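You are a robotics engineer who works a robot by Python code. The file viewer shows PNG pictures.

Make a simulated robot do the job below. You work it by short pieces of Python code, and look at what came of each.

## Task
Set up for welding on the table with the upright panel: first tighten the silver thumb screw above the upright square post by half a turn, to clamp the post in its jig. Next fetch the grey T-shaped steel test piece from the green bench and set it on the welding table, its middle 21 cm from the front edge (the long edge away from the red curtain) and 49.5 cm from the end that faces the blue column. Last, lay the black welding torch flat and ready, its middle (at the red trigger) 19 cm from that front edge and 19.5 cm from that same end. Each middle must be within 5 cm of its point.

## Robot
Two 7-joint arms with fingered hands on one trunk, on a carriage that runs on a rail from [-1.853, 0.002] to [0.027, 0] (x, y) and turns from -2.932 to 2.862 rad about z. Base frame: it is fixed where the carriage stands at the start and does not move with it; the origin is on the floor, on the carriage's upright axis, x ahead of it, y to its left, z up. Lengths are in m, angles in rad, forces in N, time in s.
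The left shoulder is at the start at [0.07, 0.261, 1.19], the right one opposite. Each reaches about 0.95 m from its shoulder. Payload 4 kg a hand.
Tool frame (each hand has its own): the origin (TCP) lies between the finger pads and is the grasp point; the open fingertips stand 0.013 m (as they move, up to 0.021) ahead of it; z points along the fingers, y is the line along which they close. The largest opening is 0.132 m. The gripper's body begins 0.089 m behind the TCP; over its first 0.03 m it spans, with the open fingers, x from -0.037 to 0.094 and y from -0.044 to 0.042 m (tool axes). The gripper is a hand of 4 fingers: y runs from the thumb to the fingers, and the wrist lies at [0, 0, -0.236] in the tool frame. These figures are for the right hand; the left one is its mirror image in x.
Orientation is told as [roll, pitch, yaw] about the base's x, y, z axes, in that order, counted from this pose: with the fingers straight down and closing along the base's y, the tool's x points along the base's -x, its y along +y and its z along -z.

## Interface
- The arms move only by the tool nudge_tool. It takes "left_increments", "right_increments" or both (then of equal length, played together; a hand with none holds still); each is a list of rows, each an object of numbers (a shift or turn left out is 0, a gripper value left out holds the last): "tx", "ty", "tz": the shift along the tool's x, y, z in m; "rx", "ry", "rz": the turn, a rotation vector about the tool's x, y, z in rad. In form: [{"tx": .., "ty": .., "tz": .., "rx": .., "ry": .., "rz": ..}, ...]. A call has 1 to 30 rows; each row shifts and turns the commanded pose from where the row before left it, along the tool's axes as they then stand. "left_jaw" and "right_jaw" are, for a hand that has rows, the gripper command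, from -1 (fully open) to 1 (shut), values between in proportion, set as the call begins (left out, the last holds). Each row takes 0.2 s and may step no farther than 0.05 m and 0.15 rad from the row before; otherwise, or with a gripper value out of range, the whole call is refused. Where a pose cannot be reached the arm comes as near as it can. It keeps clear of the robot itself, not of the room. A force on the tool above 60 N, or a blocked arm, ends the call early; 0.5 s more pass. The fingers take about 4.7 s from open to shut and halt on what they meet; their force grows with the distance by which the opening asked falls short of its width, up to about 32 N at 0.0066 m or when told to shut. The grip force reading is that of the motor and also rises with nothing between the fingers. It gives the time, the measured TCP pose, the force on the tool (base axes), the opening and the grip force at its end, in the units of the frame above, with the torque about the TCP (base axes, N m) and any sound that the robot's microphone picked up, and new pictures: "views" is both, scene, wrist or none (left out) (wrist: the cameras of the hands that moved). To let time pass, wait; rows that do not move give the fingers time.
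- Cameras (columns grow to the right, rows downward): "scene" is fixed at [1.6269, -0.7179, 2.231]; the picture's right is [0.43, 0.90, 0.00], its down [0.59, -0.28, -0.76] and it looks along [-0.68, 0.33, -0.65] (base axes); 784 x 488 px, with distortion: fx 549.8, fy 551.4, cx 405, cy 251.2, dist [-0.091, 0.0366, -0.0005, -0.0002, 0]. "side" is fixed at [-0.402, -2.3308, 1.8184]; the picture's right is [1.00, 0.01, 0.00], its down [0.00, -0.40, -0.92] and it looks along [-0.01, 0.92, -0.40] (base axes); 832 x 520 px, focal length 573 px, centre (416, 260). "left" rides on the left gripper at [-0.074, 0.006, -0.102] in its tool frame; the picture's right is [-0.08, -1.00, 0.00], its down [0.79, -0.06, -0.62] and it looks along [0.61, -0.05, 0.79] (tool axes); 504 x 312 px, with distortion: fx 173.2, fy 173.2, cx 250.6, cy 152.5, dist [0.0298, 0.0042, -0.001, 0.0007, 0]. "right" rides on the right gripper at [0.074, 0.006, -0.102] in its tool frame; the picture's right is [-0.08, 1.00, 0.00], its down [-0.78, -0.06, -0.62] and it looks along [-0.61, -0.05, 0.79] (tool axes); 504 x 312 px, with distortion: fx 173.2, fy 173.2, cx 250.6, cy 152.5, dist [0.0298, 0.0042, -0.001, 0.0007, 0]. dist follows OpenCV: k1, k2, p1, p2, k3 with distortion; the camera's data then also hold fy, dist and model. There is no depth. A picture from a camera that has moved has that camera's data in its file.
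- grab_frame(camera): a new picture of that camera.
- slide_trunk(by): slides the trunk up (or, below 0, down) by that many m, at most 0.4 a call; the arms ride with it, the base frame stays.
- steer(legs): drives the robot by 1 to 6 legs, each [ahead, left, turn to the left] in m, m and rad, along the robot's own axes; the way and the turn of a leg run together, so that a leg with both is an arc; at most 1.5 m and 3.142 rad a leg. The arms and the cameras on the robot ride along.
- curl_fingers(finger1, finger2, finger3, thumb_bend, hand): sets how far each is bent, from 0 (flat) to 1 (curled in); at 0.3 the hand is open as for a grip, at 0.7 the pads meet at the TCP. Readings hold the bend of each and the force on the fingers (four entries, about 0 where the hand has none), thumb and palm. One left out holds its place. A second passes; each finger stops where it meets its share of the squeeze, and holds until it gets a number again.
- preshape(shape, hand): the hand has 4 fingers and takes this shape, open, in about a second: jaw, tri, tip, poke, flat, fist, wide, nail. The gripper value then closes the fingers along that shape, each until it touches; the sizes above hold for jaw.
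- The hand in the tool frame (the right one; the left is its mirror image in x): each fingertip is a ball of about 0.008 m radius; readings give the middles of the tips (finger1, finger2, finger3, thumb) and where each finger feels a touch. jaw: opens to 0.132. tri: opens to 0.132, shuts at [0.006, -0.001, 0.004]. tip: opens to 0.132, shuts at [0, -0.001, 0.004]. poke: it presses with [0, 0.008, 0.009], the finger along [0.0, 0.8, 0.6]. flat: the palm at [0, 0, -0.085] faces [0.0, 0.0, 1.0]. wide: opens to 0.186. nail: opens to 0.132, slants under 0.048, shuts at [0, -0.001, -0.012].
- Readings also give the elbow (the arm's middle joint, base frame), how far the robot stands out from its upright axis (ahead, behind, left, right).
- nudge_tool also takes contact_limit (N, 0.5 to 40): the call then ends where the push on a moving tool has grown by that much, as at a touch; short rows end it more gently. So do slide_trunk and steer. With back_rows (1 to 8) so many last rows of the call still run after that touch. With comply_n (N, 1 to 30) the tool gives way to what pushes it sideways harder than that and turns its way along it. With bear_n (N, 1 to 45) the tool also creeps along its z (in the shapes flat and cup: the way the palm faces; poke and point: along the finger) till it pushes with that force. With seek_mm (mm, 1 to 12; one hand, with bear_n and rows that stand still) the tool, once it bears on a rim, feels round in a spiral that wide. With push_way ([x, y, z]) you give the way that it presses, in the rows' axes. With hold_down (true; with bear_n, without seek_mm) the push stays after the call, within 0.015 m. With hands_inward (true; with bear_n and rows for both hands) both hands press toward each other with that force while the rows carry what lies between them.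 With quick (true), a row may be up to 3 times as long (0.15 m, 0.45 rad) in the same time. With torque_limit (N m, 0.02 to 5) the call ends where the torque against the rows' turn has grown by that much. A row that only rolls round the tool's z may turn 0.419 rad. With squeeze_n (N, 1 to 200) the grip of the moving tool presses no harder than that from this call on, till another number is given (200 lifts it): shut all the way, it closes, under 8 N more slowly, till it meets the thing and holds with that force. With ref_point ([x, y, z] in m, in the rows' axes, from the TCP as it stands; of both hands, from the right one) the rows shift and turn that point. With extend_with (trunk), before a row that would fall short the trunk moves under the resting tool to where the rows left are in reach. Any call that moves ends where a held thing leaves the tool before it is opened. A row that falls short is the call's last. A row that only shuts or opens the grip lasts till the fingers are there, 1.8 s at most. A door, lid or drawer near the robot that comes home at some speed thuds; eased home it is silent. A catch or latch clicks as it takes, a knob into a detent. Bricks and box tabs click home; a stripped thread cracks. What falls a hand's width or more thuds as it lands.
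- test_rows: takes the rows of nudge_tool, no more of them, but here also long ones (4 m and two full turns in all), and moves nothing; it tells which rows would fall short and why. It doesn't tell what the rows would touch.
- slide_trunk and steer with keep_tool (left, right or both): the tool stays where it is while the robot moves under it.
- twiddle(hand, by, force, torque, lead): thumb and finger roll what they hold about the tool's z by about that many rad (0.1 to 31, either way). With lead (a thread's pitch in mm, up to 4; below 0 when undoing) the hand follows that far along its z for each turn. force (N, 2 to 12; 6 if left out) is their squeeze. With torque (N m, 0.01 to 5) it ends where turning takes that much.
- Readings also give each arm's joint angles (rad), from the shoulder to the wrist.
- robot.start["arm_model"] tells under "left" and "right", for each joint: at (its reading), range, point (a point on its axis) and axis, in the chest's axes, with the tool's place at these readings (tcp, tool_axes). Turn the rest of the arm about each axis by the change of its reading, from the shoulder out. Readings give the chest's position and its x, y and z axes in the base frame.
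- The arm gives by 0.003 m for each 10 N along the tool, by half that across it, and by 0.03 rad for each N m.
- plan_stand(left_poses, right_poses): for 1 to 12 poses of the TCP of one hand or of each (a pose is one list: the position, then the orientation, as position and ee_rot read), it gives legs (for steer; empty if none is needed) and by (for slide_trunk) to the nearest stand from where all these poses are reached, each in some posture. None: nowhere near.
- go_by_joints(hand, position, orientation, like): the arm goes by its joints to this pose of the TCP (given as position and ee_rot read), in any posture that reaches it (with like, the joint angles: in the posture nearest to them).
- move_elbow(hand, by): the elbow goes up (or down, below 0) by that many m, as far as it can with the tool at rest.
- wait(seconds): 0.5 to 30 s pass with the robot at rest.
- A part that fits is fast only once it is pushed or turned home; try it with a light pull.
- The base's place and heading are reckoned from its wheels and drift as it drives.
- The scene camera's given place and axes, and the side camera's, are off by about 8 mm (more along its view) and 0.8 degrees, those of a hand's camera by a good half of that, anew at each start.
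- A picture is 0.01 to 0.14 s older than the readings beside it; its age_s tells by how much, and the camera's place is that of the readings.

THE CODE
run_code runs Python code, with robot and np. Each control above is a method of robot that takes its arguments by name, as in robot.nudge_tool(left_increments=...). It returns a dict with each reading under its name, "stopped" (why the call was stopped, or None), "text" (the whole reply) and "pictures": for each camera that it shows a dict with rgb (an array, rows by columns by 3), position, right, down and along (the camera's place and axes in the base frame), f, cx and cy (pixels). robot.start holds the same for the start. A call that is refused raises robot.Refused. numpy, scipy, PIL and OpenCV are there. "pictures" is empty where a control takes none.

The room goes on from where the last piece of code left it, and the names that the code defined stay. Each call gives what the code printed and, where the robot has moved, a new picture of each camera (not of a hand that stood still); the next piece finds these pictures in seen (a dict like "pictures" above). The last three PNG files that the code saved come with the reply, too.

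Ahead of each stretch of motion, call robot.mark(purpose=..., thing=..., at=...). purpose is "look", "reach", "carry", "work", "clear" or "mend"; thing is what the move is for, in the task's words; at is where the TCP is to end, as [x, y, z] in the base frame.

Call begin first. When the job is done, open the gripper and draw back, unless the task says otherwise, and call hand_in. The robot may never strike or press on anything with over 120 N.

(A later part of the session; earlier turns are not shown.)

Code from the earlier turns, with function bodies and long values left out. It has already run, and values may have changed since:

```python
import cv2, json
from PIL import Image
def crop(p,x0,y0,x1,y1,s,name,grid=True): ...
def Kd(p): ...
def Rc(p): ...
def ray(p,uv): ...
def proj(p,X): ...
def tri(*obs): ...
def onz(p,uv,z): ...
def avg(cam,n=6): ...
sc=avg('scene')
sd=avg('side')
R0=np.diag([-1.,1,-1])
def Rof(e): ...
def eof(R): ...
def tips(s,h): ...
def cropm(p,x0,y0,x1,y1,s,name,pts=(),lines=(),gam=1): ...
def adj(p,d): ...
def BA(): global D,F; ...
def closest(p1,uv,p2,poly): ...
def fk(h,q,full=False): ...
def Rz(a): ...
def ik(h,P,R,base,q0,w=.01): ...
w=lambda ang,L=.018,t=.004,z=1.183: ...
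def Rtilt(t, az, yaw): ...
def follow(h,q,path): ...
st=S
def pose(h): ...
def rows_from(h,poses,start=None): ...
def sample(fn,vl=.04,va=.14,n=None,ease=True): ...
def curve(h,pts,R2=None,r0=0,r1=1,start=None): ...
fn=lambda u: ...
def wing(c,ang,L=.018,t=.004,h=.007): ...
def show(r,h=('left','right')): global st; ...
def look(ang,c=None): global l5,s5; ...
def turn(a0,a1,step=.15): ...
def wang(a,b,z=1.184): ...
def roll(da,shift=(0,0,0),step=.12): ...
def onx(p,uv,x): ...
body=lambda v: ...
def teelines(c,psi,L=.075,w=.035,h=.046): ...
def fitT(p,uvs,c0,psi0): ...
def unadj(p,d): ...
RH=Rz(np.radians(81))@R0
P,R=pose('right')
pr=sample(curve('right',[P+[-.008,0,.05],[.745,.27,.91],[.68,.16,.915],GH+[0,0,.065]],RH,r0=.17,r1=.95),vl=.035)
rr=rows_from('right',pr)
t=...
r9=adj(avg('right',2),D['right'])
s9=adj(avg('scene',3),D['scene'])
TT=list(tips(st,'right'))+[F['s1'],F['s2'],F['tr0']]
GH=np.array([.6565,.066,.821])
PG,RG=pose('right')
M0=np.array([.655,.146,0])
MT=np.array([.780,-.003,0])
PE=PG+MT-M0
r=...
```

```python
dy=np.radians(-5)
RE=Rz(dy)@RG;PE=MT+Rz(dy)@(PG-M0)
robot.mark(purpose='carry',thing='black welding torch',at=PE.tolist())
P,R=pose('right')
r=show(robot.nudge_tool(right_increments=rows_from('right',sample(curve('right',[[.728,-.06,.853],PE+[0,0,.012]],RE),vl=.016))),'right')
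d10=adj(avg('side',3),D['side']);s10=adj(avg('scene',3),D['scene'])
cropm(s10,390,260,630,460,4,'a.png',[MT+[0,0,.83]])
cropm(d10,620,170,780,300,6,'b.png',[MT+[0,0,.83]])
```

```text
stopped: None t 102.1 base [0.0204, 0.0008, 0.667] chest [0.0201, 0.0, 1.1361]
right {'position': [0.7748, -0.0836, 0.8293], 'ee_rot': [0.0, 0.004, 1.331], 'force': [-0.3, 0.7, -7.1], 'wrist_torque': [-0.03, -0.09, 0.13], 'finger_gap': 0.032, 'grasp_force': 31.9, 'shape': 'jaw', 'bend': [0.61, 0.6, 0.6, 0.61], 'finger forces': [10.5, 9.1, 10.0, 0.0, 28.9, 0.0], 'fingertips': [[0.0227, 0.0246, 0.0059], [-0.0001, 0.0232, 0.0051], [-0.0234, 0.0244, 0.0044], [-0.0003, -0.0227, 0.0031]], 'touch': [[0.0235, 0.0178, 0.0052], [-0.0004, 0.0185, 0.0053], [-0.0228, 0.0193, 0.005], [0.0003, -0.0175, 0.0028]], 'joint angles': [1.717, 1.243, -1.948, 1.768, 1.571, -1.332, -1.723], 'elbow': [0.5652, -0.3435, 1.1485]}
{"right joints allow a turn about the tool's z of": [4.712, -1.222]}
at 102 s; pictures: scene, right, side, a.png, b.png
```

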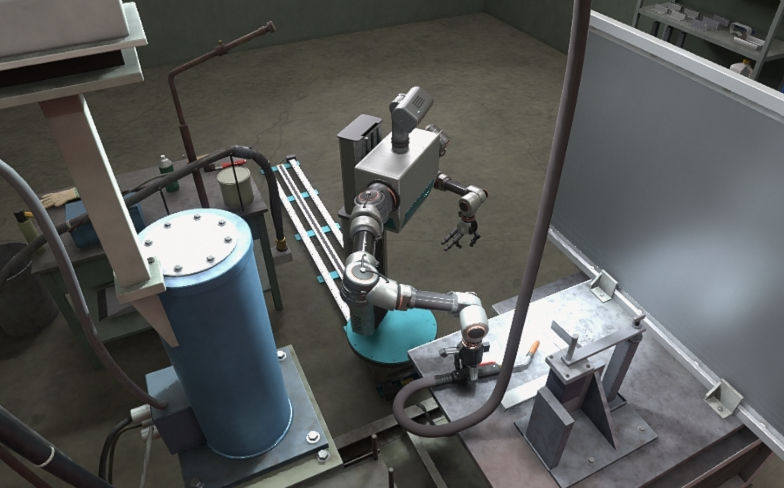

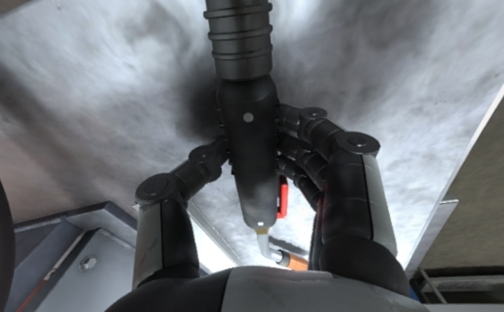

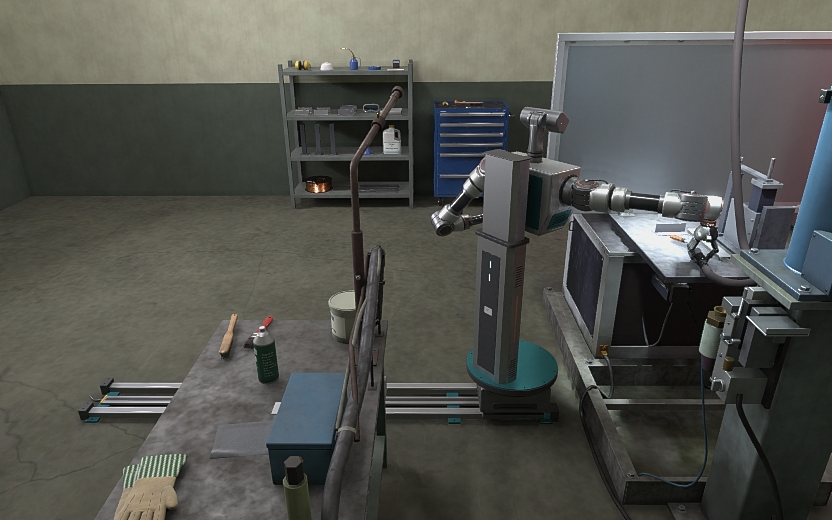

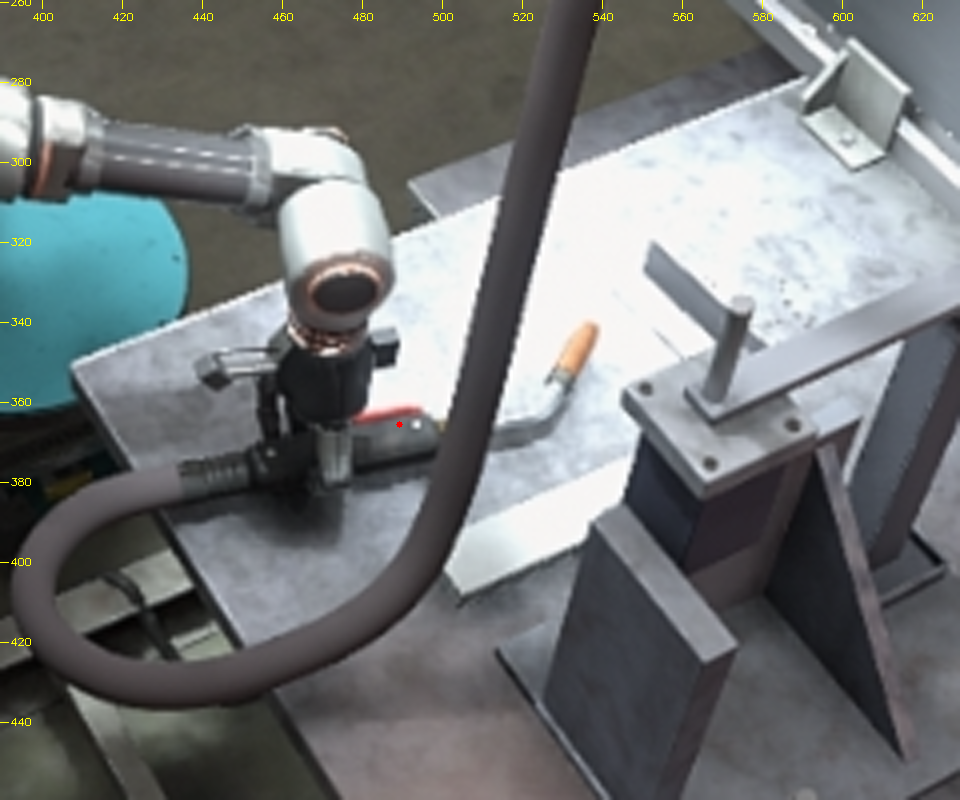

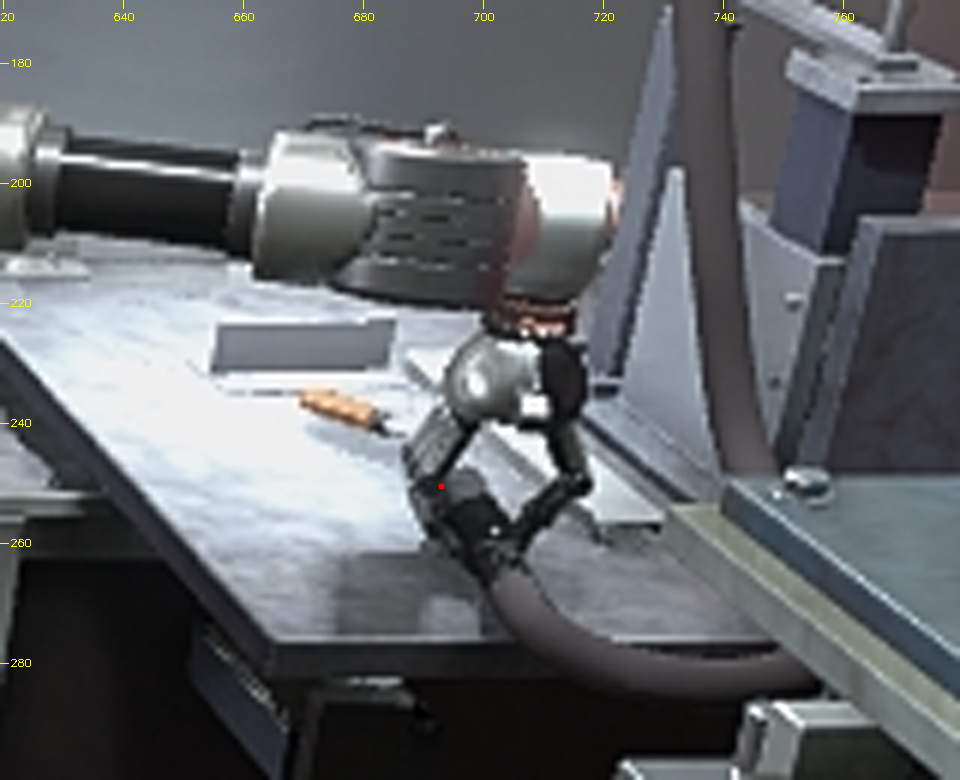

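```python
P,R=pose('right')
r=show(robot.nudge_tool(right_increments=rows_from('right',[(P-[0,0,.0024*k],R) for k in range(1,6)])+[{},{}],contact_limit=12),'right')
```

```text
stopped: None t 103.7 base [0.0204, 0.0008, 0.667] chest [0.0196, 0.0001, 1.1361]
right {'position': [0.7746, -0.0828, 0.8207], 'ee_rot': [0.0, 0.002, 1.331], 'force': [-0.5, 2.1, -2.5], 'mean force': [-0.56, 1.29, -3.32], 'wrist_torque': [0.03, -0.06, 0.2], 'finger_gap': 0.032, 'grasp_force': 32.8, 'shape': 'jaw', 'bend': [0.61, 0.6, 0.6, 0.61], 'finger forces': [10.5, 9.4, 10.2, 0.0, 29.3, 0.0], 'fingertips': [[0.0227, 0.0246, 0.0059], [-0.0001, 0.0232, 0.0051], [-0.0234, 0.0244, 0.0044], [-0.0003, -0.0227, 0.0031]], 'touch': [[0.0238, 0.0176, 0.0054], [0.0004, 0.0187, 0.0055], [-0.0228, 0.0186, 0.0056], [-0.0001, -0.0165, 0.0029]], 'joint angles': [1.696, 1.236, -1.95, 1.759, 1.564, -1.309, -1.724], 'elbow': [0.5609, -0.3381, 1.1431]}
{"right joints allow a turn about the tool's z of": [4.712, -1.222]}
at 104 s; pictures: scene, right, side
```

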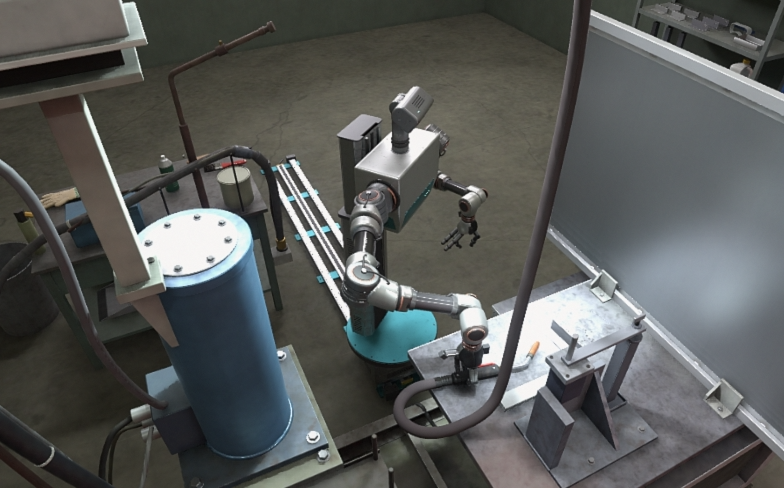

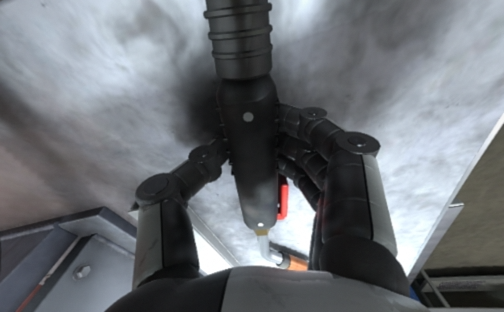

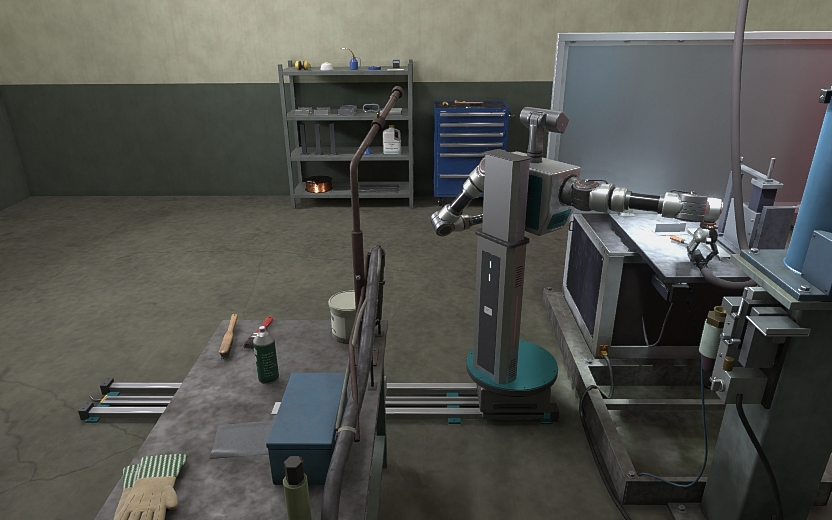

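```python
P,R=pose('right')
r=show(robot.nudge_tool(right_increments=rows_from('right',[(P-[0,0,.0015],R)])),'right')
robot.mark(purpose='clear',thing='black welding torch',at=[.62,-.02,1.0])
r=show(robot.nudge_tool(right_increments=[{}]*2,right_jaw=-.05),'right')
d10=adj(avg('side',3),D['side']);s10=adj(avg('scene',3),D['scene'])
cropm(s10,390,260,630,460,4,'a.png',[MT+[0,0,.82]])
```

```text
stopped: None t 104.1 base [0.0204, 0.0008, 0.667] chest [0.0191, 0.0006, 1.1362]
right {'position': [0.7746, -0.0829, 0.8206], 'ee_rot': [0.0, 0.002, 1.331], 'force': [0.6, 2.1, -0.6], 'wrist_torque': [0.0, -0.02, 0.17], 'finger_gap': 0.032, 'grasp_force': 32.0, 'shape': 'jaw', 'bend': [0.61, 0.6, 0.6, 0.61], 'finger forces': [10.4, 9.2, 10.4, 0.0, 30.2, 0.1], 'fingertips': [[0.0227, 0.0246, 0.0059], [-0.0001, 0.0232, 0.0051], [-0.0234, 0.0244, 0.0044], [-0.0003, -0.0227, 0.0031]], 'touch': [[0.0238, 0.0183, 0.0046], [-0.0001, 0.0187, 0.0049], [-0.0228, 0.0195, 0.0051], [0.0003, -0.0166, 0.003]], 'joint angles': [1.696, 1.237, -1.95, 1.759, 1.564, -1.309, -1.724], 'elbow': [0.5638, -0.3424, 1.1419]}
{"right joints allow a turn about the tool's z of": [4.712, -1.222]}
stopped: None t 106.8 base [0.0203, 0.0008, 0.667] chest [0.0187, 0.0004, 1.1361]
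right {'position': [0.7731, -0.0832, 0.8205], 'ee_rot': [0.002, 0.001, 1.333], 'force': [-1.9, 1.2, 0.5], 'mean force': [-0.75, 0.24, -0.52], 'wrist_torque': [0.01, 0.02, 0.03], 'finger_gap': 0.0699, 'grasp_force': 0.1, 'shape': 'jaw', 'bend': [0.49, 0.49, 0.48, 0.48], 'finger forces': [0.0, 0.0, 1.8, 0.1, 0.1, 0.1], 'fingertips': [[0.0234, 0.0423, 0.0055], [0.0002, 0.0423, 0.0064], [-0.0228, 0.0453, 0.006], [-0.0003, -0.0444, 0.0048]], 'touch': [None, None, [-0.0257, 0.0385, 0.0059], None], 'joint angles': [1.696, 1.236, -1.948, 1.758, 1.564, -1.311, -1.724], 'elbow': [0.5669, -0.3396, 1.1426]}
{"right joints allow a turn about the tool's z of": [4.712, -1.222]}
at 107 s; pictures: scene, right, side, a.png
```

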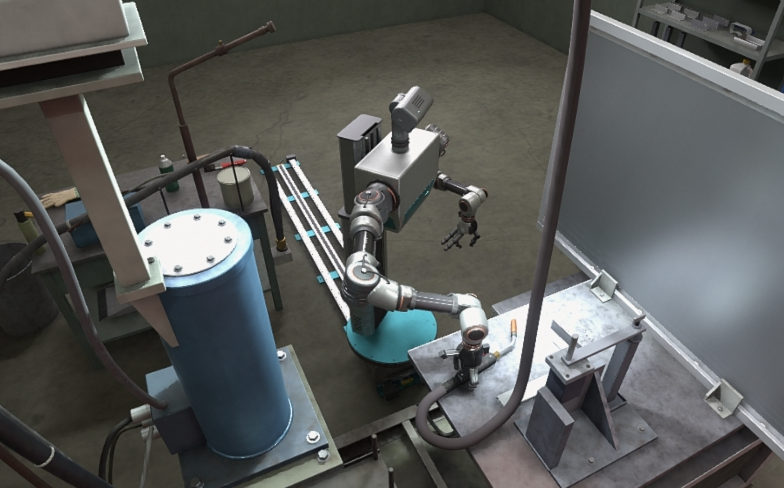

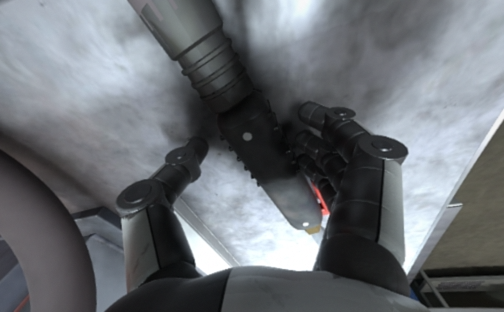

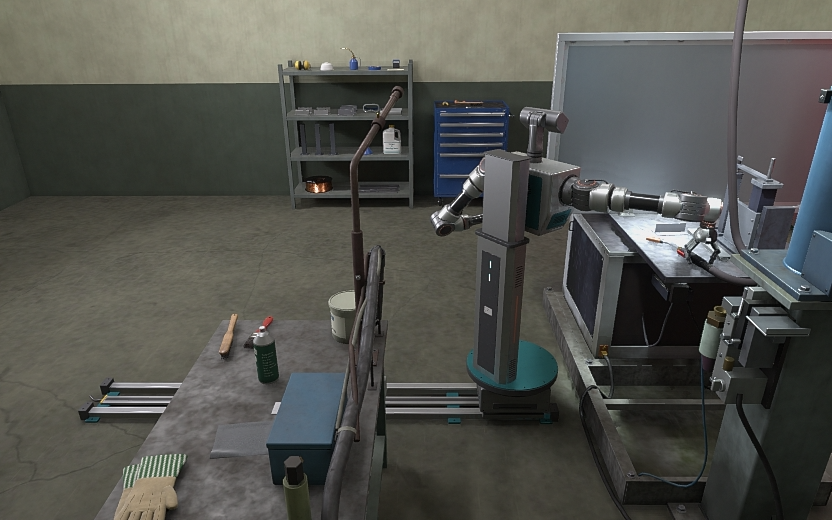

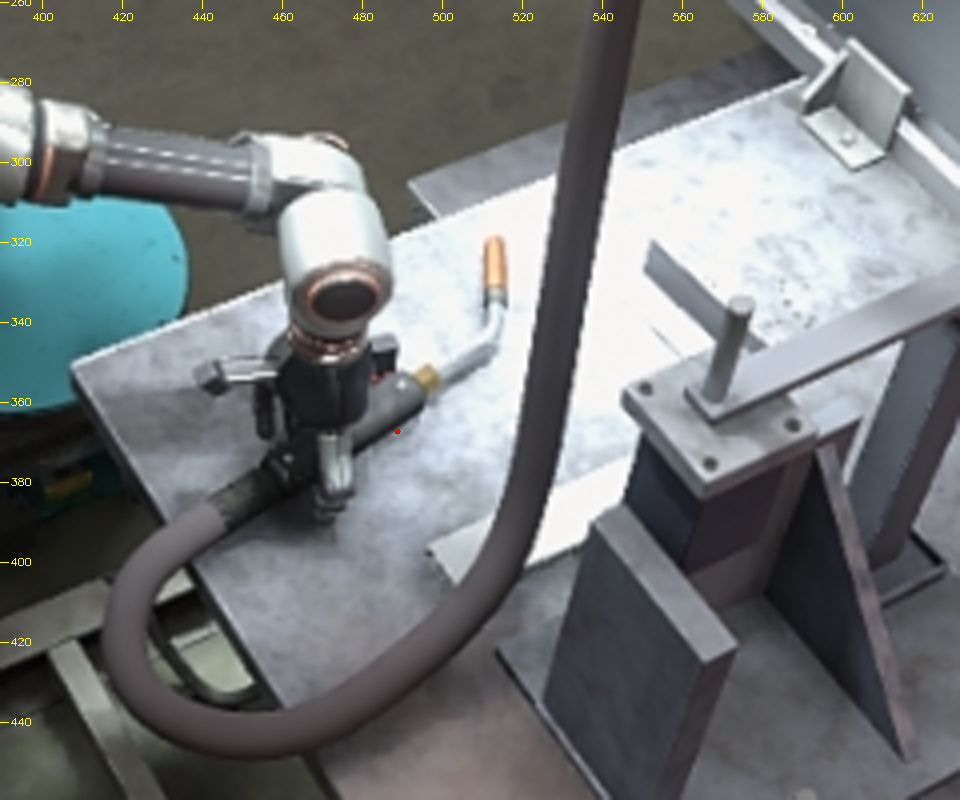

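```python
r=show(robot.wait(seconds=1.0),'right')
r11=adj(avg('right',2),D['right']);d11=adj(avg('side',3),D['side']);s11=adj(avg('scene',3),D['scene'])
cropm(r11,150,60,380,260,5,'a.png',gam=.7)
cropm(d11,630,170,790,310,6,'b.png',gam=.8)
cropm(s11,390,260,630,460,4,'c.png',[MT+[0,0,.82]])
a,b=onz(r11,(247,136),.835),onz(r11,(305.5,224.5),.835);print(a,b,np.degrees(np.arctan2(*(b-a)[[1,0]])),np.linalg.norm(b-a))
hs=[(582,0),(572,100),(558,190),(545,260),(533,320),(524,375),(515,402),(495,423),(470,439),(448,444),(428,436),(420,417),(428,399),(443,389)]
for uv in [(735,100),(731,170),(733,215),(738,240),(745,254)]: print(uv,closest(d11,uv,s11,hs[:10]))
print([onz(s11,uv,.817).tolist() for uv in hs[7:]])
```

```text
stopped: None t 108.1 base [0.0204, 0.0008, 0.667] chest [0.0186, 0.0004, 1.1361]
right {'position': [0.7727, -0.0832, 0.8203], 'ee_rot': [0.002, 0.003, 1.334], 'force': [-2.9, 0.5, 0.3], 'mean force': [-2.8, 0.48, -0.43], 'wrist_torque': [-0.06, -0.01, 0.05], 'finger_gap': 0.069, 'grasp_force': 0.1, 'shape': 'jaw', 'bend': [0.49, 0.49, 0.49, 0.48], 'finger forces': [0.0, 0.0, 2.3, 0.1, 0.0, 0.0], 'fingertips': [[0.0234, 0.0423, 0.0055], [0.0002, 0.0423, 0.0064], [-0.0227, 0.043, 0.0054], [-0.0003, -0.0444, 0.0048]], 'touch': [None, None, [-0.0253, 0.0366, 0.0041], None], 'joint angles': [1.695, 1.236, -1.948, 1.759, 1.564, -1.311, -1.726], 'elbow': [0.5669, -0.3396, 1.1426]}
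[ 0.7691 -0.1009  0.835 ] [0.7473 0.0179 0.835 ] 100.39818962887496 0.12078360815938562
(735, 100) (np.float64(0.1), array([0.853 , 0.0542, 1.4634]))
(731, 170) (np.float64(0.5), array([0.8856, 0.0312, 1.1824]))
(733, 215) (np.float64(0.2), array([0.9234, 0.0064, 0.9915]))
(738, 240) (np.float64(0.2), array([ 0.9509, -0.0273,  0.8891]))
(745, 254) (np.float64(0.1), array([ 0.9622, -0.0821,  0.8472]))
[[0.9572, -0.0941, 0.817], [0.9691, -0.1864, 0.817], [0.9548, -0.2503, 0.817], [0.9073, -0.2892, 0.817], [0.8417, -0.281, 0.817], [0.7968, -0.2307, 0.817], [0.7852, -0.1724, 0.817]]
at 108 s; pictures: scene, side, a.png, b.png, c.png
```

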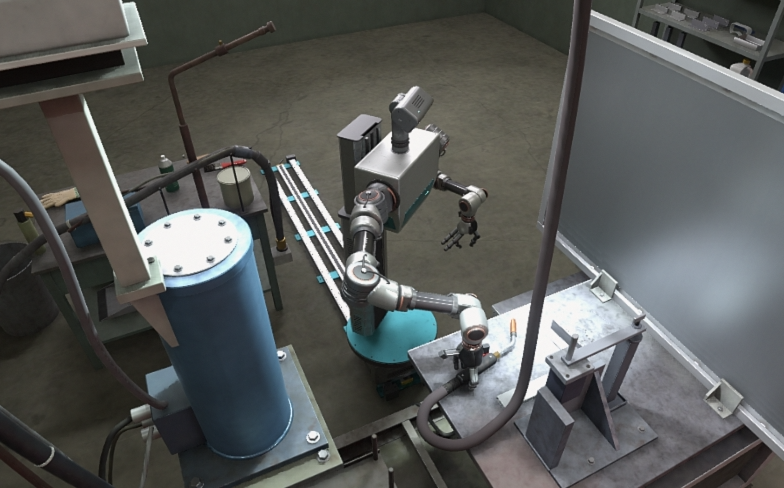

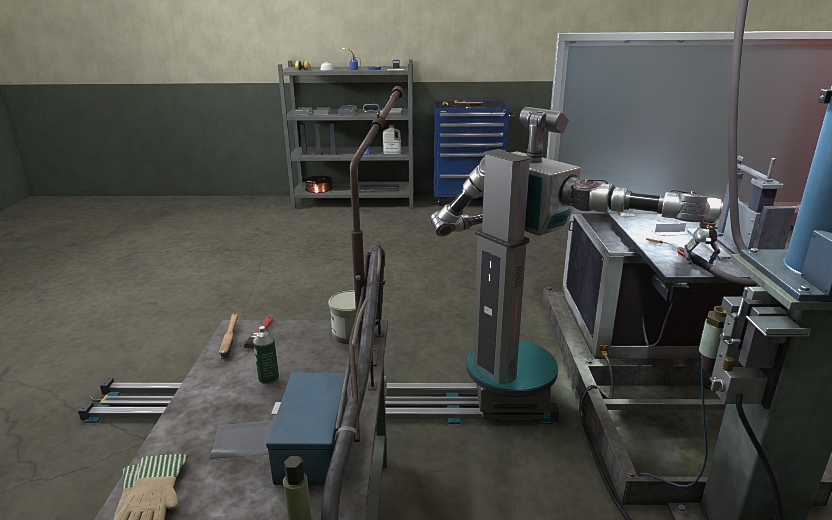

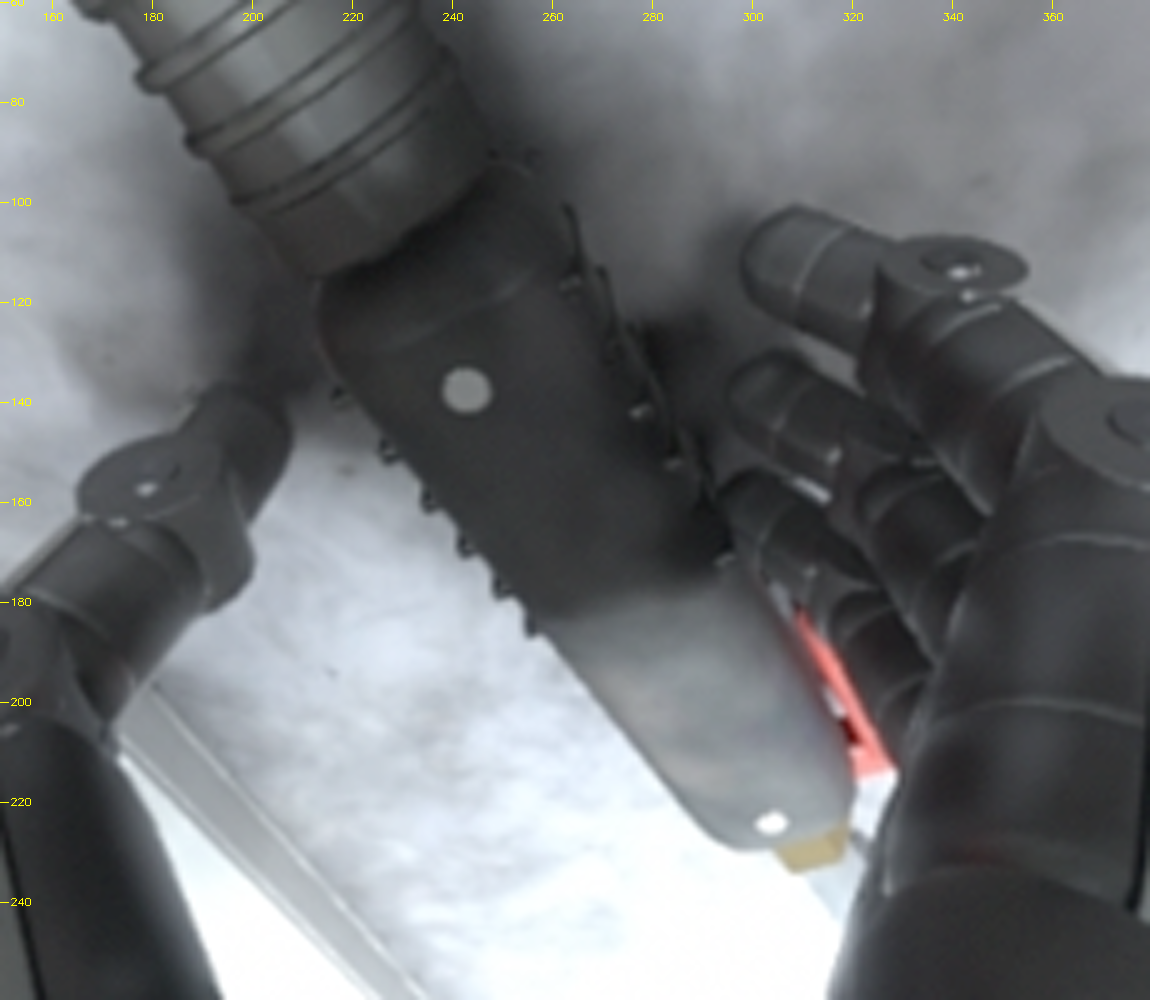

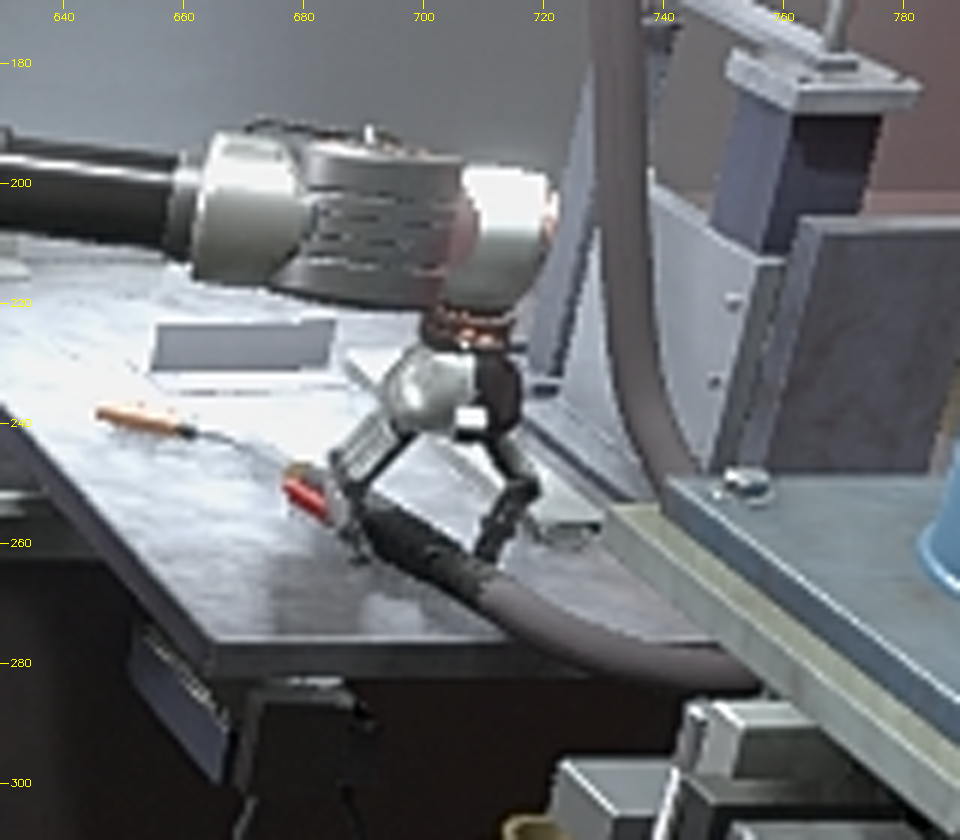

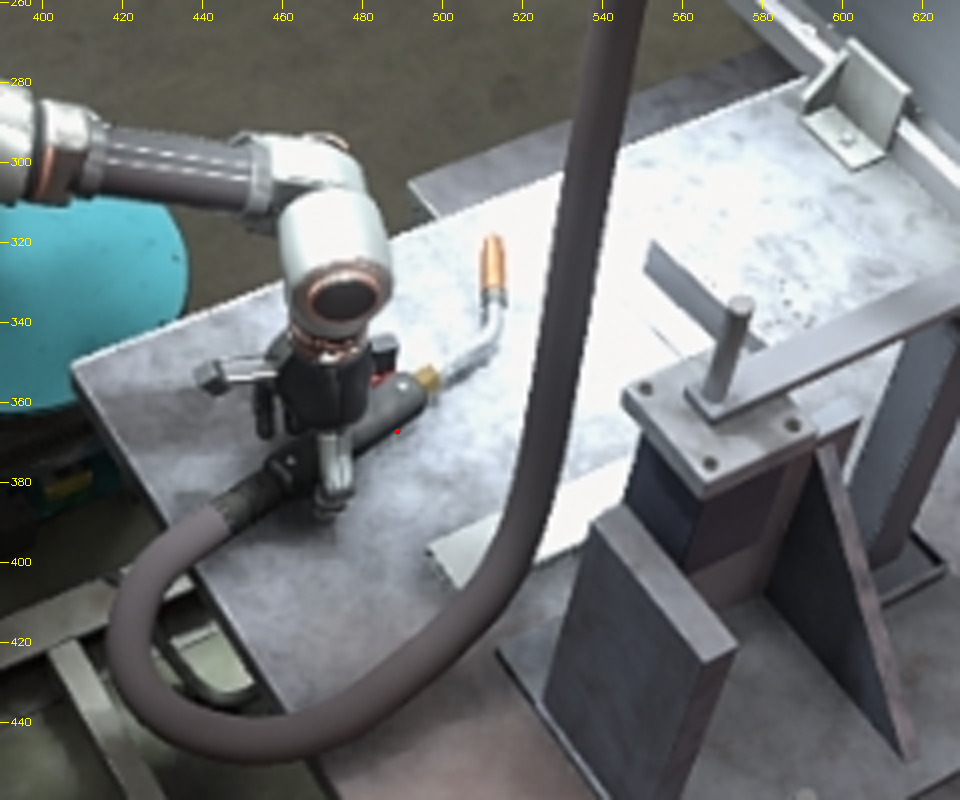

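```python
P,R=pose('right')
a0,b0=onz(r11,(248.5,117),.835),onz(r11,(260,224.5),.835)
a,b=onz(r11,(242.8,137.5),.835),onz(r11,(303.7,224),.835)
an=lambda d:np.arctan2(d[1],d[0]);dy2=an(b-a)-an(b0-a0)
P2=a+Rz(dy2)@(P-a0);R2=Rz(dy2)@R;print(np.degrees(dy2),P2,np.degrees(eof(R2)))
Mloc=RG.T@np.r_[(M0-PG)[:2],0];print('middle now',P2+R2@Mloc)
robot.mark(purpose='mend',thing='black welding torch',at=(np.r_[MT[:2],P2[2]]-R2@Mloc).tolist())
r=show(robot.nudge_tool(right_increments=rows_from('right',sample(curve('right',[P2],R2),vl=.01,va=.12)),right_jaw=.27),'right')
r=show(robot.nudge_tool(right_increments=[{}]*3,right_jaw=1),'right')
def ft(n=10):
    rs=[robot.grab_frame(camera='right') for i in range(n)]
    if 'right_force' not in rs[0]: print(rs[0].keys());return
    print('F',np.mean([x['right_force'] for x in rs],0).round(2),'T',np.mean([x['right_wrist_torque'] for x in rs],0).round(3),np.std([x['right_wrist_torque'] for x in rs],0).round(3))
ft()
```

```text
24.163840459244927 [ 0.76769821 -0.06975856  0.8203    ] [  0.11459156   0.17188734 100.59641033]
middle now [0.73860664 0.00438706 0.81997211]
stopped: None t 110.4 base [0.0204, 0.0008, 0.667] chest [0.019, 0.0003, 1.1361]
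right {'position': [0.7686, -0.0693, 0.8174], 'ee_rot': [0.007, -0.002, 1.75], 'force': [0.6, 0.7, -0.9], 'wrist_torque': [0.03, 0.02, -0.01], 'finger_gap': 0.048, 'grasp_force': 0.1, 'shape': 'jaw', 'bend': [0.55, 0.55, 0.55, 0.56], 'finger forces': [0.1, 0.0, 0.0, 0.0, 0.1, 0.1], 'fingertips': [[0.0228, 0.0328, 0.0046], [0.0005, 0.0323, 0.0063], [-0.0226, 0.0319, 0.0051], [-0.0007, -0.0342, 0.0043]], 'joint angles': [1.669, 1.216, -1.923, 1.765, 1.562, -1.309, -2.115], 'elbow': [0.568, -0.3334, 1.1426]}
{"right joints allow a turn about the tool's z of": [5.061, -0.873]}
stopped: None t 112.2 base [0.0204, 0.0008, 0.667] chest [0.019, 0.0004, 1.1361]
right {'position': [0.7696, -0.0698, 0.8182], 'ee_rot': [0.009, -0.002, 1.75], 'force': [-1.6, 1.9, 0.0], 'mean force': [-1.21, 0.62, 0.09], 'wrist_torque': [0.01, 0.06, 0.0], 'finger_gap': 0.0309, 'grasp_force': 32.3, 'shape': 'jaw', 'bend': [0.6, 0.59, 0.59, 0.62], 'finger forces': [11.3, 10.6, 10.4, 0.1, 31.2, 0.1], 'fingertips': [[0.0228, 0.0252, 0.0049], [-0.0004, 0.0258, 0.005], [-0.0233, 0.0271, 0.0051], [0.0002, -0.0212, 0.003]], 'touch': [[0.0232, 0.0203, 0.0055], [0.0001, 0.0206, 0.0062], [-0.0231, 0.0216, 0.0047], [-0.0007, -0.0144, 0.003]], 'joint angles': [1.667, 1.216, -1.923, 1.763, 1.564, -1.309, -2.117], 'elbow': [0.568, -0.3334, 1.1426]}
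{"right joints allow a turn about the tool's z of": [5.061, -0.873]}
dict_keys(['stopped', 'text', 'taken', 'pictures'])
at 112 s; pictures: scene, right, side
```

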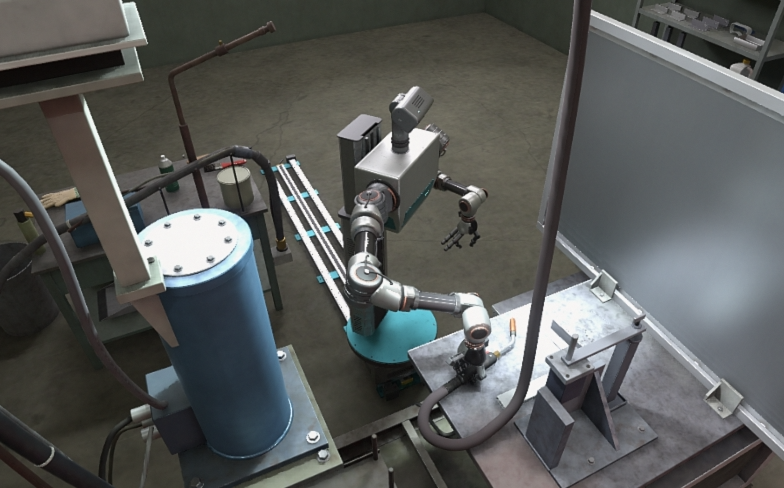

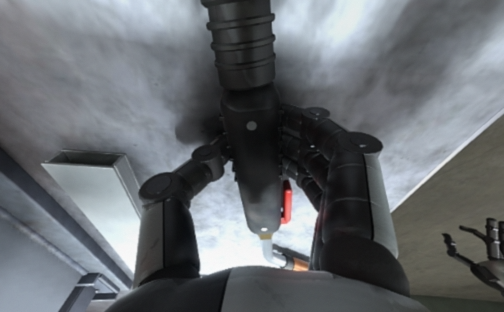

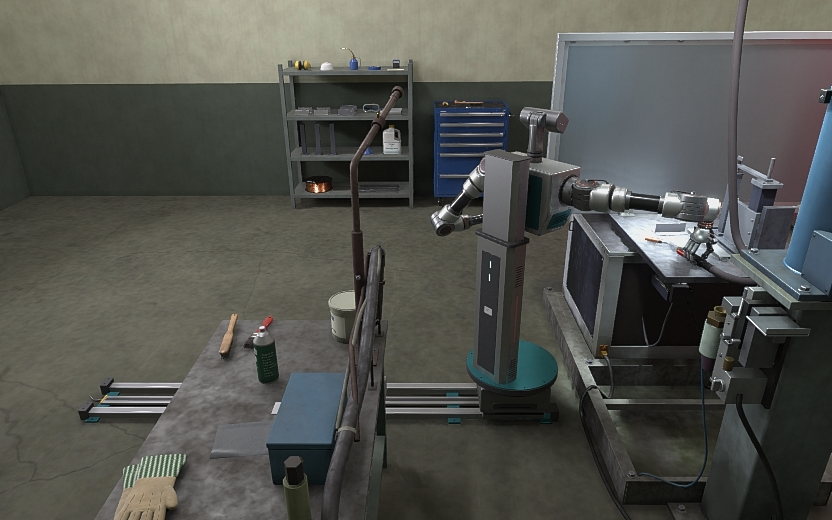

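```python
P,R=pose('right')
Mloc2=Mloc+np.array([-.006,.002,0])
Mn=P+R@Mloc2;print(Mn)
sh=np.array([.782,.002,0])-Mn;sh[2]=0
r=show(robot.nudge_tool(right_increments=rows_from('right',sample(curve('right',[P+sh*.12+[0,0,.009],P+sh+[0,0,.009]]),vl=.008))+[{}]*4),'right')
```

```text
[0.73789667 0.01005913 0.818398  ]
stopped: None t 115.4 base [0.0204, 0.0008, 0.667] chest [0.0202, -0.0003, 1.1357]
right {'position': [0.8132, -0.0779, 0.827], 'ee_rot': [0.004, -0.003, 1.752], 'force': [-1.0, -0.2, -7.7], 'mean force': [-0.88, 0.57, -7.67], 'wrist_torque': [0.01, -0.05, 0.07], 'finger_gap': 0.0311, 'grasp_force': 32.1, 'shape': 'jaw', 'bend': [0.6, 0.59, 0.59, 0.62], 'finger forces': [11.0, 10.4, 10.2, 0.0, 30.9, 0.0], 'fingertips': [[0.0228, 0.0252, 0.0049], [-0.0004, 0.0258, 0.005], [-0.0233, 0.0271, 0.0051], [0.0002, -0.0212, 0.003]], 'touch': [[0.0231, 0.0198, 0.0049], [0.0003, 0.0215, 0.0053], [-0.0223, 0.0216, 0.0043], [0.0004, -0.0146, 0.0029]], 'joint angles': [1.689, 1.155, -1.929, 1.583, 1.621, -1.323, -2.248], 'elbow': [0.5805, -0.3116, 1.1453]}
{"right joints allow a turn about the tool's z of": [5.236, -0.698]}
at 115 s; pictures: scene, right, side
```

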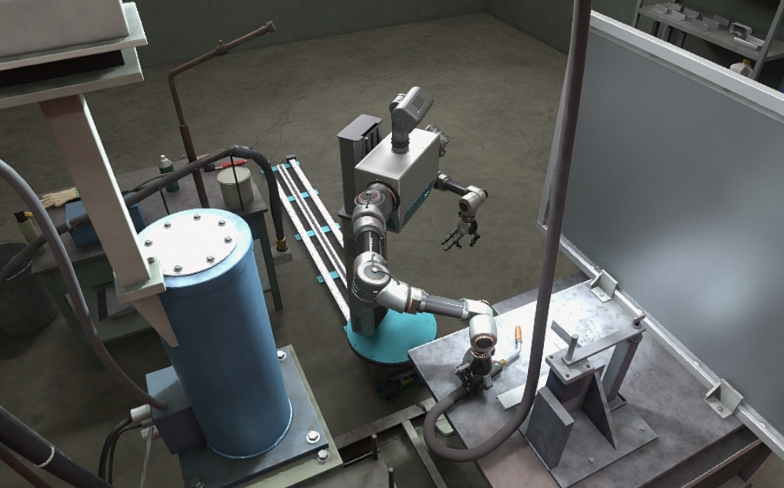

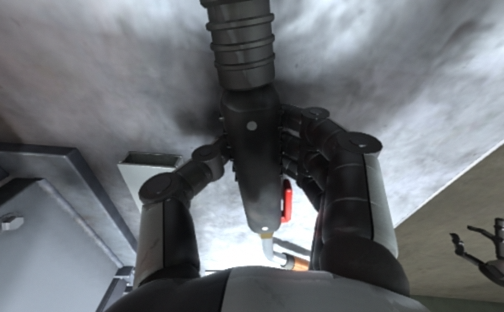

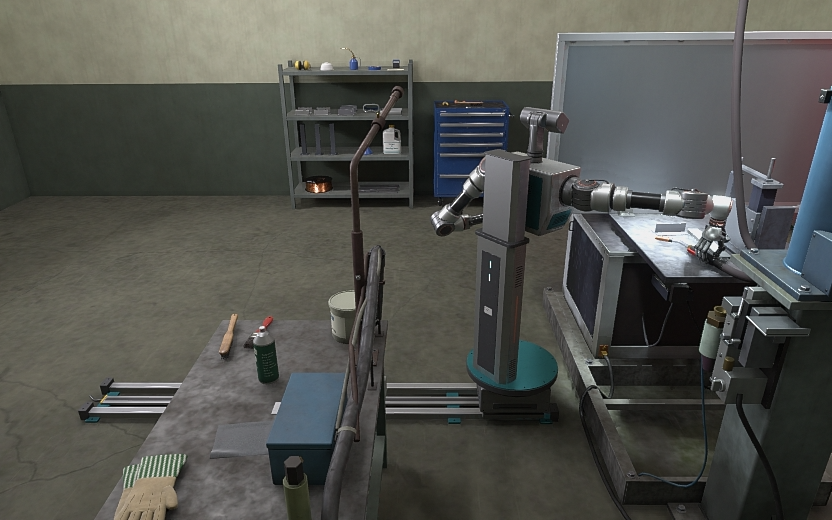

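```python
P,R=pose('right');R2=Rz(np.radians(4))@R;P2=P+R@Mloc2-R2@Mloc2;P2[2]=P[2]-.0115
r=show(robot.nudge_tool(right_increments=rows_from('right',sample(curve('right',[P2],R2,r1=.6),n=6,ease=False,vl=.002))+[{},{}],contact_limit=14),'right')
if r['right_force'][2]>-3.5:
    r=show(robot.nudge_tool(right_increments=[{}]*2,right_jaw=.15),'right')
    r=show(robot.wait(seconds=1.5),'right')
s12=adj(avg('scene',3),D['scene'])
cropm(s12,390,280,630,480,4,'a.png',[MT+[0,0,.82]])
```

```text
stopped: None t 117.2 base [0.0204, 0.0008, 0.667] chest [0.0198, -0.0007, 1.1348]
right {'position': [0.8189, -0.0744, 0.8173], 'ee_rot': [0.005, -0.003, 1.821], 'force': [-0.9, 0.6, -3.4], 'mean force': [-0.88, 0.7, -3.5], 'wrist_torque': [0.0, 0.0, 0.05], 'finger_gap': 0.0311, 'grasp_force': 32.3, 'shape': 'jaw', 'bend': [0.6, 0.59, 0.59, 0.62], 'finger forces': [10.9, 10.4, 10.6, 0.0, 30.8, 0.1], 'fingertips': [[0.0228, 0.0252, 0.0049], [-0.0004, 0.0258, 0.005], [-0.0233, 0.0271, 0.0051], [0.0002, -0.0212, 0.003]], 'touch': [[0.023, 0.0203, 0.0048], [-0.0001, 0.021, 0.005], [-0.0233, 0.0219, 0.0046], [-0.0007, -0.0152, 0.0033]], 'joint angles': [1.662, 1.136, -1.925, 1.55, 1.62, -1.3, -2.332], 'elbow': [0.5805, -0.3063, 1.1386]}
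{"right joints allow a turn about the tool's z of": [5.236, -0.524]}
stopped: None t 120.0 base [0.0204, 0.0008, 0.667] chest [0.0195, -0.0008, 1.1348]
right {'position': [0.8181, -0.0737, 0.8178], 'ee_rot': [0.003, -0.002, 1.821], 'force': [-0.5, -0.6, -0.1], 'mean force': [-0.18, 0.16, -1.29], 'wrist_torque': [0.0, 0.01, 0.02], 'finger_gap': 0.0553, 'grasp_force': 0.1, 'shape': 'jaw', 'bend': [0.53, 0.53, 0.53, 0.53], 'finger forces': [0.1, 0.0, 0.0, 0.0, 0.1, 0.0], 'fingertips': [[0.0233, 0.0365, 0.0061], [0.0004, 0.0356, 0.0064], [-0.023, 0.0357, 0.0051], [-0.0002, -0.0373, 0.005]], 'joint angles': [1.662, 1.136, -1.923, 1.55, 1.62, -1.302, -2.328], 'elbow': [0.5806, -0.3066, 1.1397]}
{"right joints allow a turn about the tool's z of": [5.236, -0.524]}
stopped: None t 121.5 base [0.0204, 0.0008, 0.667] chest [0.0195, -0.0008, 1.1348]
right {'position': [0.8181, -0.0737, 0.8179], 'ee_rot': [0.003, -0.002, 1.821], 'force': [0.7, -0.2, 0.5], 'mean force': [0.06, -0.04, -0.14], 'wrist_torque': [-0.04, 0.02, 0.02], 'finger_gap': 0.0553, 'grasp_force': 0.0, 'shape': 'jaw', 'bend': [0.53, 0.53, 0.53, 0.53], 'finger forces': [0.1, 0.0, 0.1, 0.1, 0.1, 0.0], 'fingertips': [[0.0233, 0.0365, 0.0061], [0.0004, 0.0356, 0.0064], [-0.023, 0.0357, 0.0051], [-0.0002, -0.0373, 0.005]], 'joint angles': [1.662, 1.136, -1.923, 1.55, 1.62, -1.302, -2.328], 'elbow': [0.5806, -0.3066, 1.1397]}
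at 122 s; pictures: scene, right, side, a.png
```

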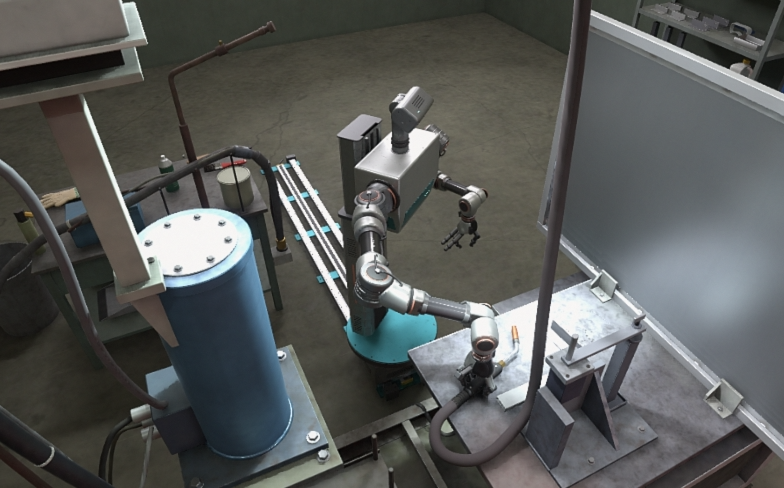

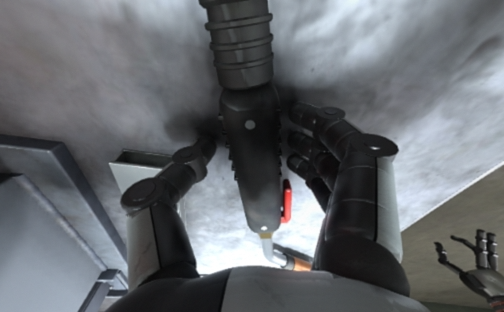

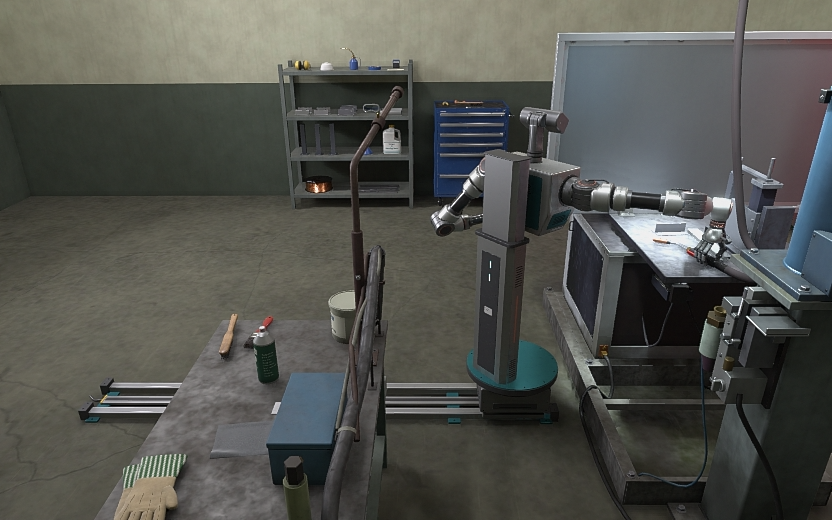

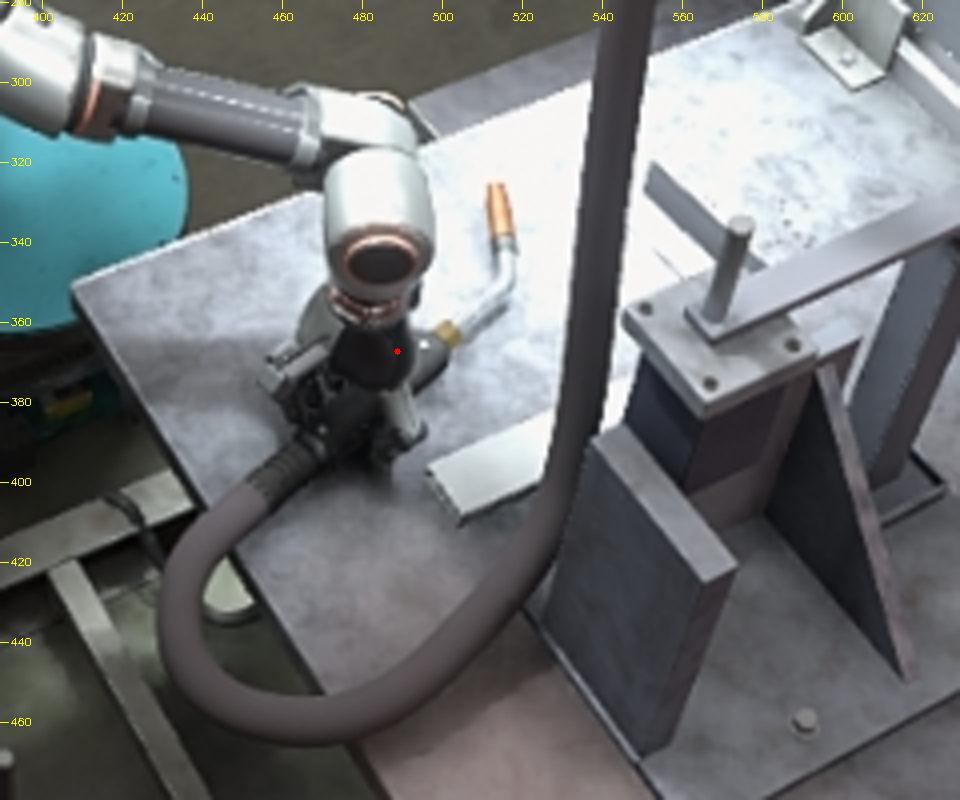

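```python
END=np.array([.62,-.03,.98])
robot.mark(purpose='clear',thing='black welding torch',at=END.tolist())
P,R=pose('right')
rr=rows_from('right',sample(curve('right',[P+[0,0,.045],P+[-.05,.01,.105],END]),vl=.03))
t=robot.test_rows(right_increments=rr)['text'];print(t)
if t.startswith('every'):
    r=show(robot.nudge_tool(right_increments=rr,right_jaw=-1,left_increments=[{}]*len(rr),left_jaw=-1))
s13=adj(avg('scene',4),D['scene'])
robot.wait(seconds=3)
s14=adj(avg('scene',4),D['scene']);d14=adj(avg('side',4),D['side'])
def blob(p,box,fn):
    x0,y0,x1,y1=box;im=p['rgb'][y0:y1,x0:x1].astype(float);m=fn(im[...,0],im[...,1],im[...,2]);y,x=np.nonzero(m);return np.array([x.mean()+x0,y.mean()+y0]),m.sum()
red=lambda r,g,b:(r-g>50)&(abs(g-b)<22);org=lambda r,g,b:(r-b>60)&(g-b>25)
for p in(s13,s14):
    u,n=blob(p,(465,345,500,385),red);v,m=blob(p,(500,315,530,345),org);print(u,n,onz(p,u,.823),v,m)
circ=lambda c,z:[[c[0]+.05*np.cos(a),c[1]+.05*np.sin(a),z] for a in np.linspace(0,2*np.pi,25)]
cropm(s14,390,270,670,480,4,'a.png',[[.780,-.003,.82],[.80,.297,.80]],[circ([.78,-.003],.82),circ([.80,.297],.80)])
cropm(d14,600,140,800,300,5,'b.png',[[.780,-.003,.82],[.80,.297,.80]])
Image.fromarray(np.vstack([cv2.absdiff(s14['rgb'],sc['rgb']),cv2.absdiff(d14['rgb'],sd['rgb'])[:,:784]])).save('c.png')
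```

```text
every row is in reach
right fingertips at the last pose, as now bent (base frame): [[0.593, -0.062, 0.972], [0.587, -0.04, 0.972], [0.581, -0.018, 0.973], [0.658, -0.022, 0.974]]
stopped: None t 124.2 base [0.0204, 0.0008, 0.667] chest [0.0195, -0.0008, 1.1349]
left {'position': [0.0141, 0.3835, 0.613], 'ee_rot': [-0.009, -0.01, 2.911], 'force': [-0.3, 0.5, -0.5], 'wrist_torque': [-0.01, -0.02, 0.0], 'finger_gap': 0.1321, 'grasp_force': 0.1, 'shape': 'tip', 'bend': [0.0, 0.29, 0.0, 0.3], 'finger forces': [0.0, 0.1, 0.1, 0.0, 0.0, 0.1], 'fingertips': [[-0.0228, 0.1031, -0.0124], [0.0005, 0.0744, 0.006], [0.0229, 0.103, -0.0116], [-0.0009, -0.0768, 0.0036]], 'joint angles': [-0.543, 0.538, 0.038, 2.278, -2.677, 1.672, 0.99], 'elbow': [-0.3144, 0.3122, 0.8464]}
right {'position': [0.6213, -0.0316, 0.9786], 'ee_rot': [0.001, -0.002, 1.821], 'force': [-0.1, -0.3, 0.6], 'wrist_torque': [0.02, 0.0, -0.03], 'finger_gap': 0.1317, 'grasp_force': 0.0, 'shape': 'jaw', 'bend': [0.3, 0.3, 0.3, 0.25], 'finger forces': [0.1, 0.0, 0.1, 0.0, 0.0, 0.0], 'fingertips': [[0.023, 0.0736, 0.0049], [0.0002, 0.0738, 0.005], [-0.0233, 0.0738, 0.0051], [-0.0001, -0.0758, 0.0038]], 'joint angles': [1.953, 1.306, -1.74, 2.274, 1.777, -1.658, -1.758], 'elbow': [0.5486, -0.3692, 1.1786]}
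{"left joints allow a turn about the tool's z of": [4.887, -2.269], "right joints allow a turn about the tool's z of": [4.712, -1.222]}
[486.      366.03125] 32 [ 0.7733 -0.0097  0.823 ] [514.525 332.125] 40
[486.      366.03125] 32 [ 0.7733 -0.0097  0.823 ] [514.53658537 332.2195122 ] 41
at 127 s; pictures: scene, right, left, side, a.png, b.png, c.png
```

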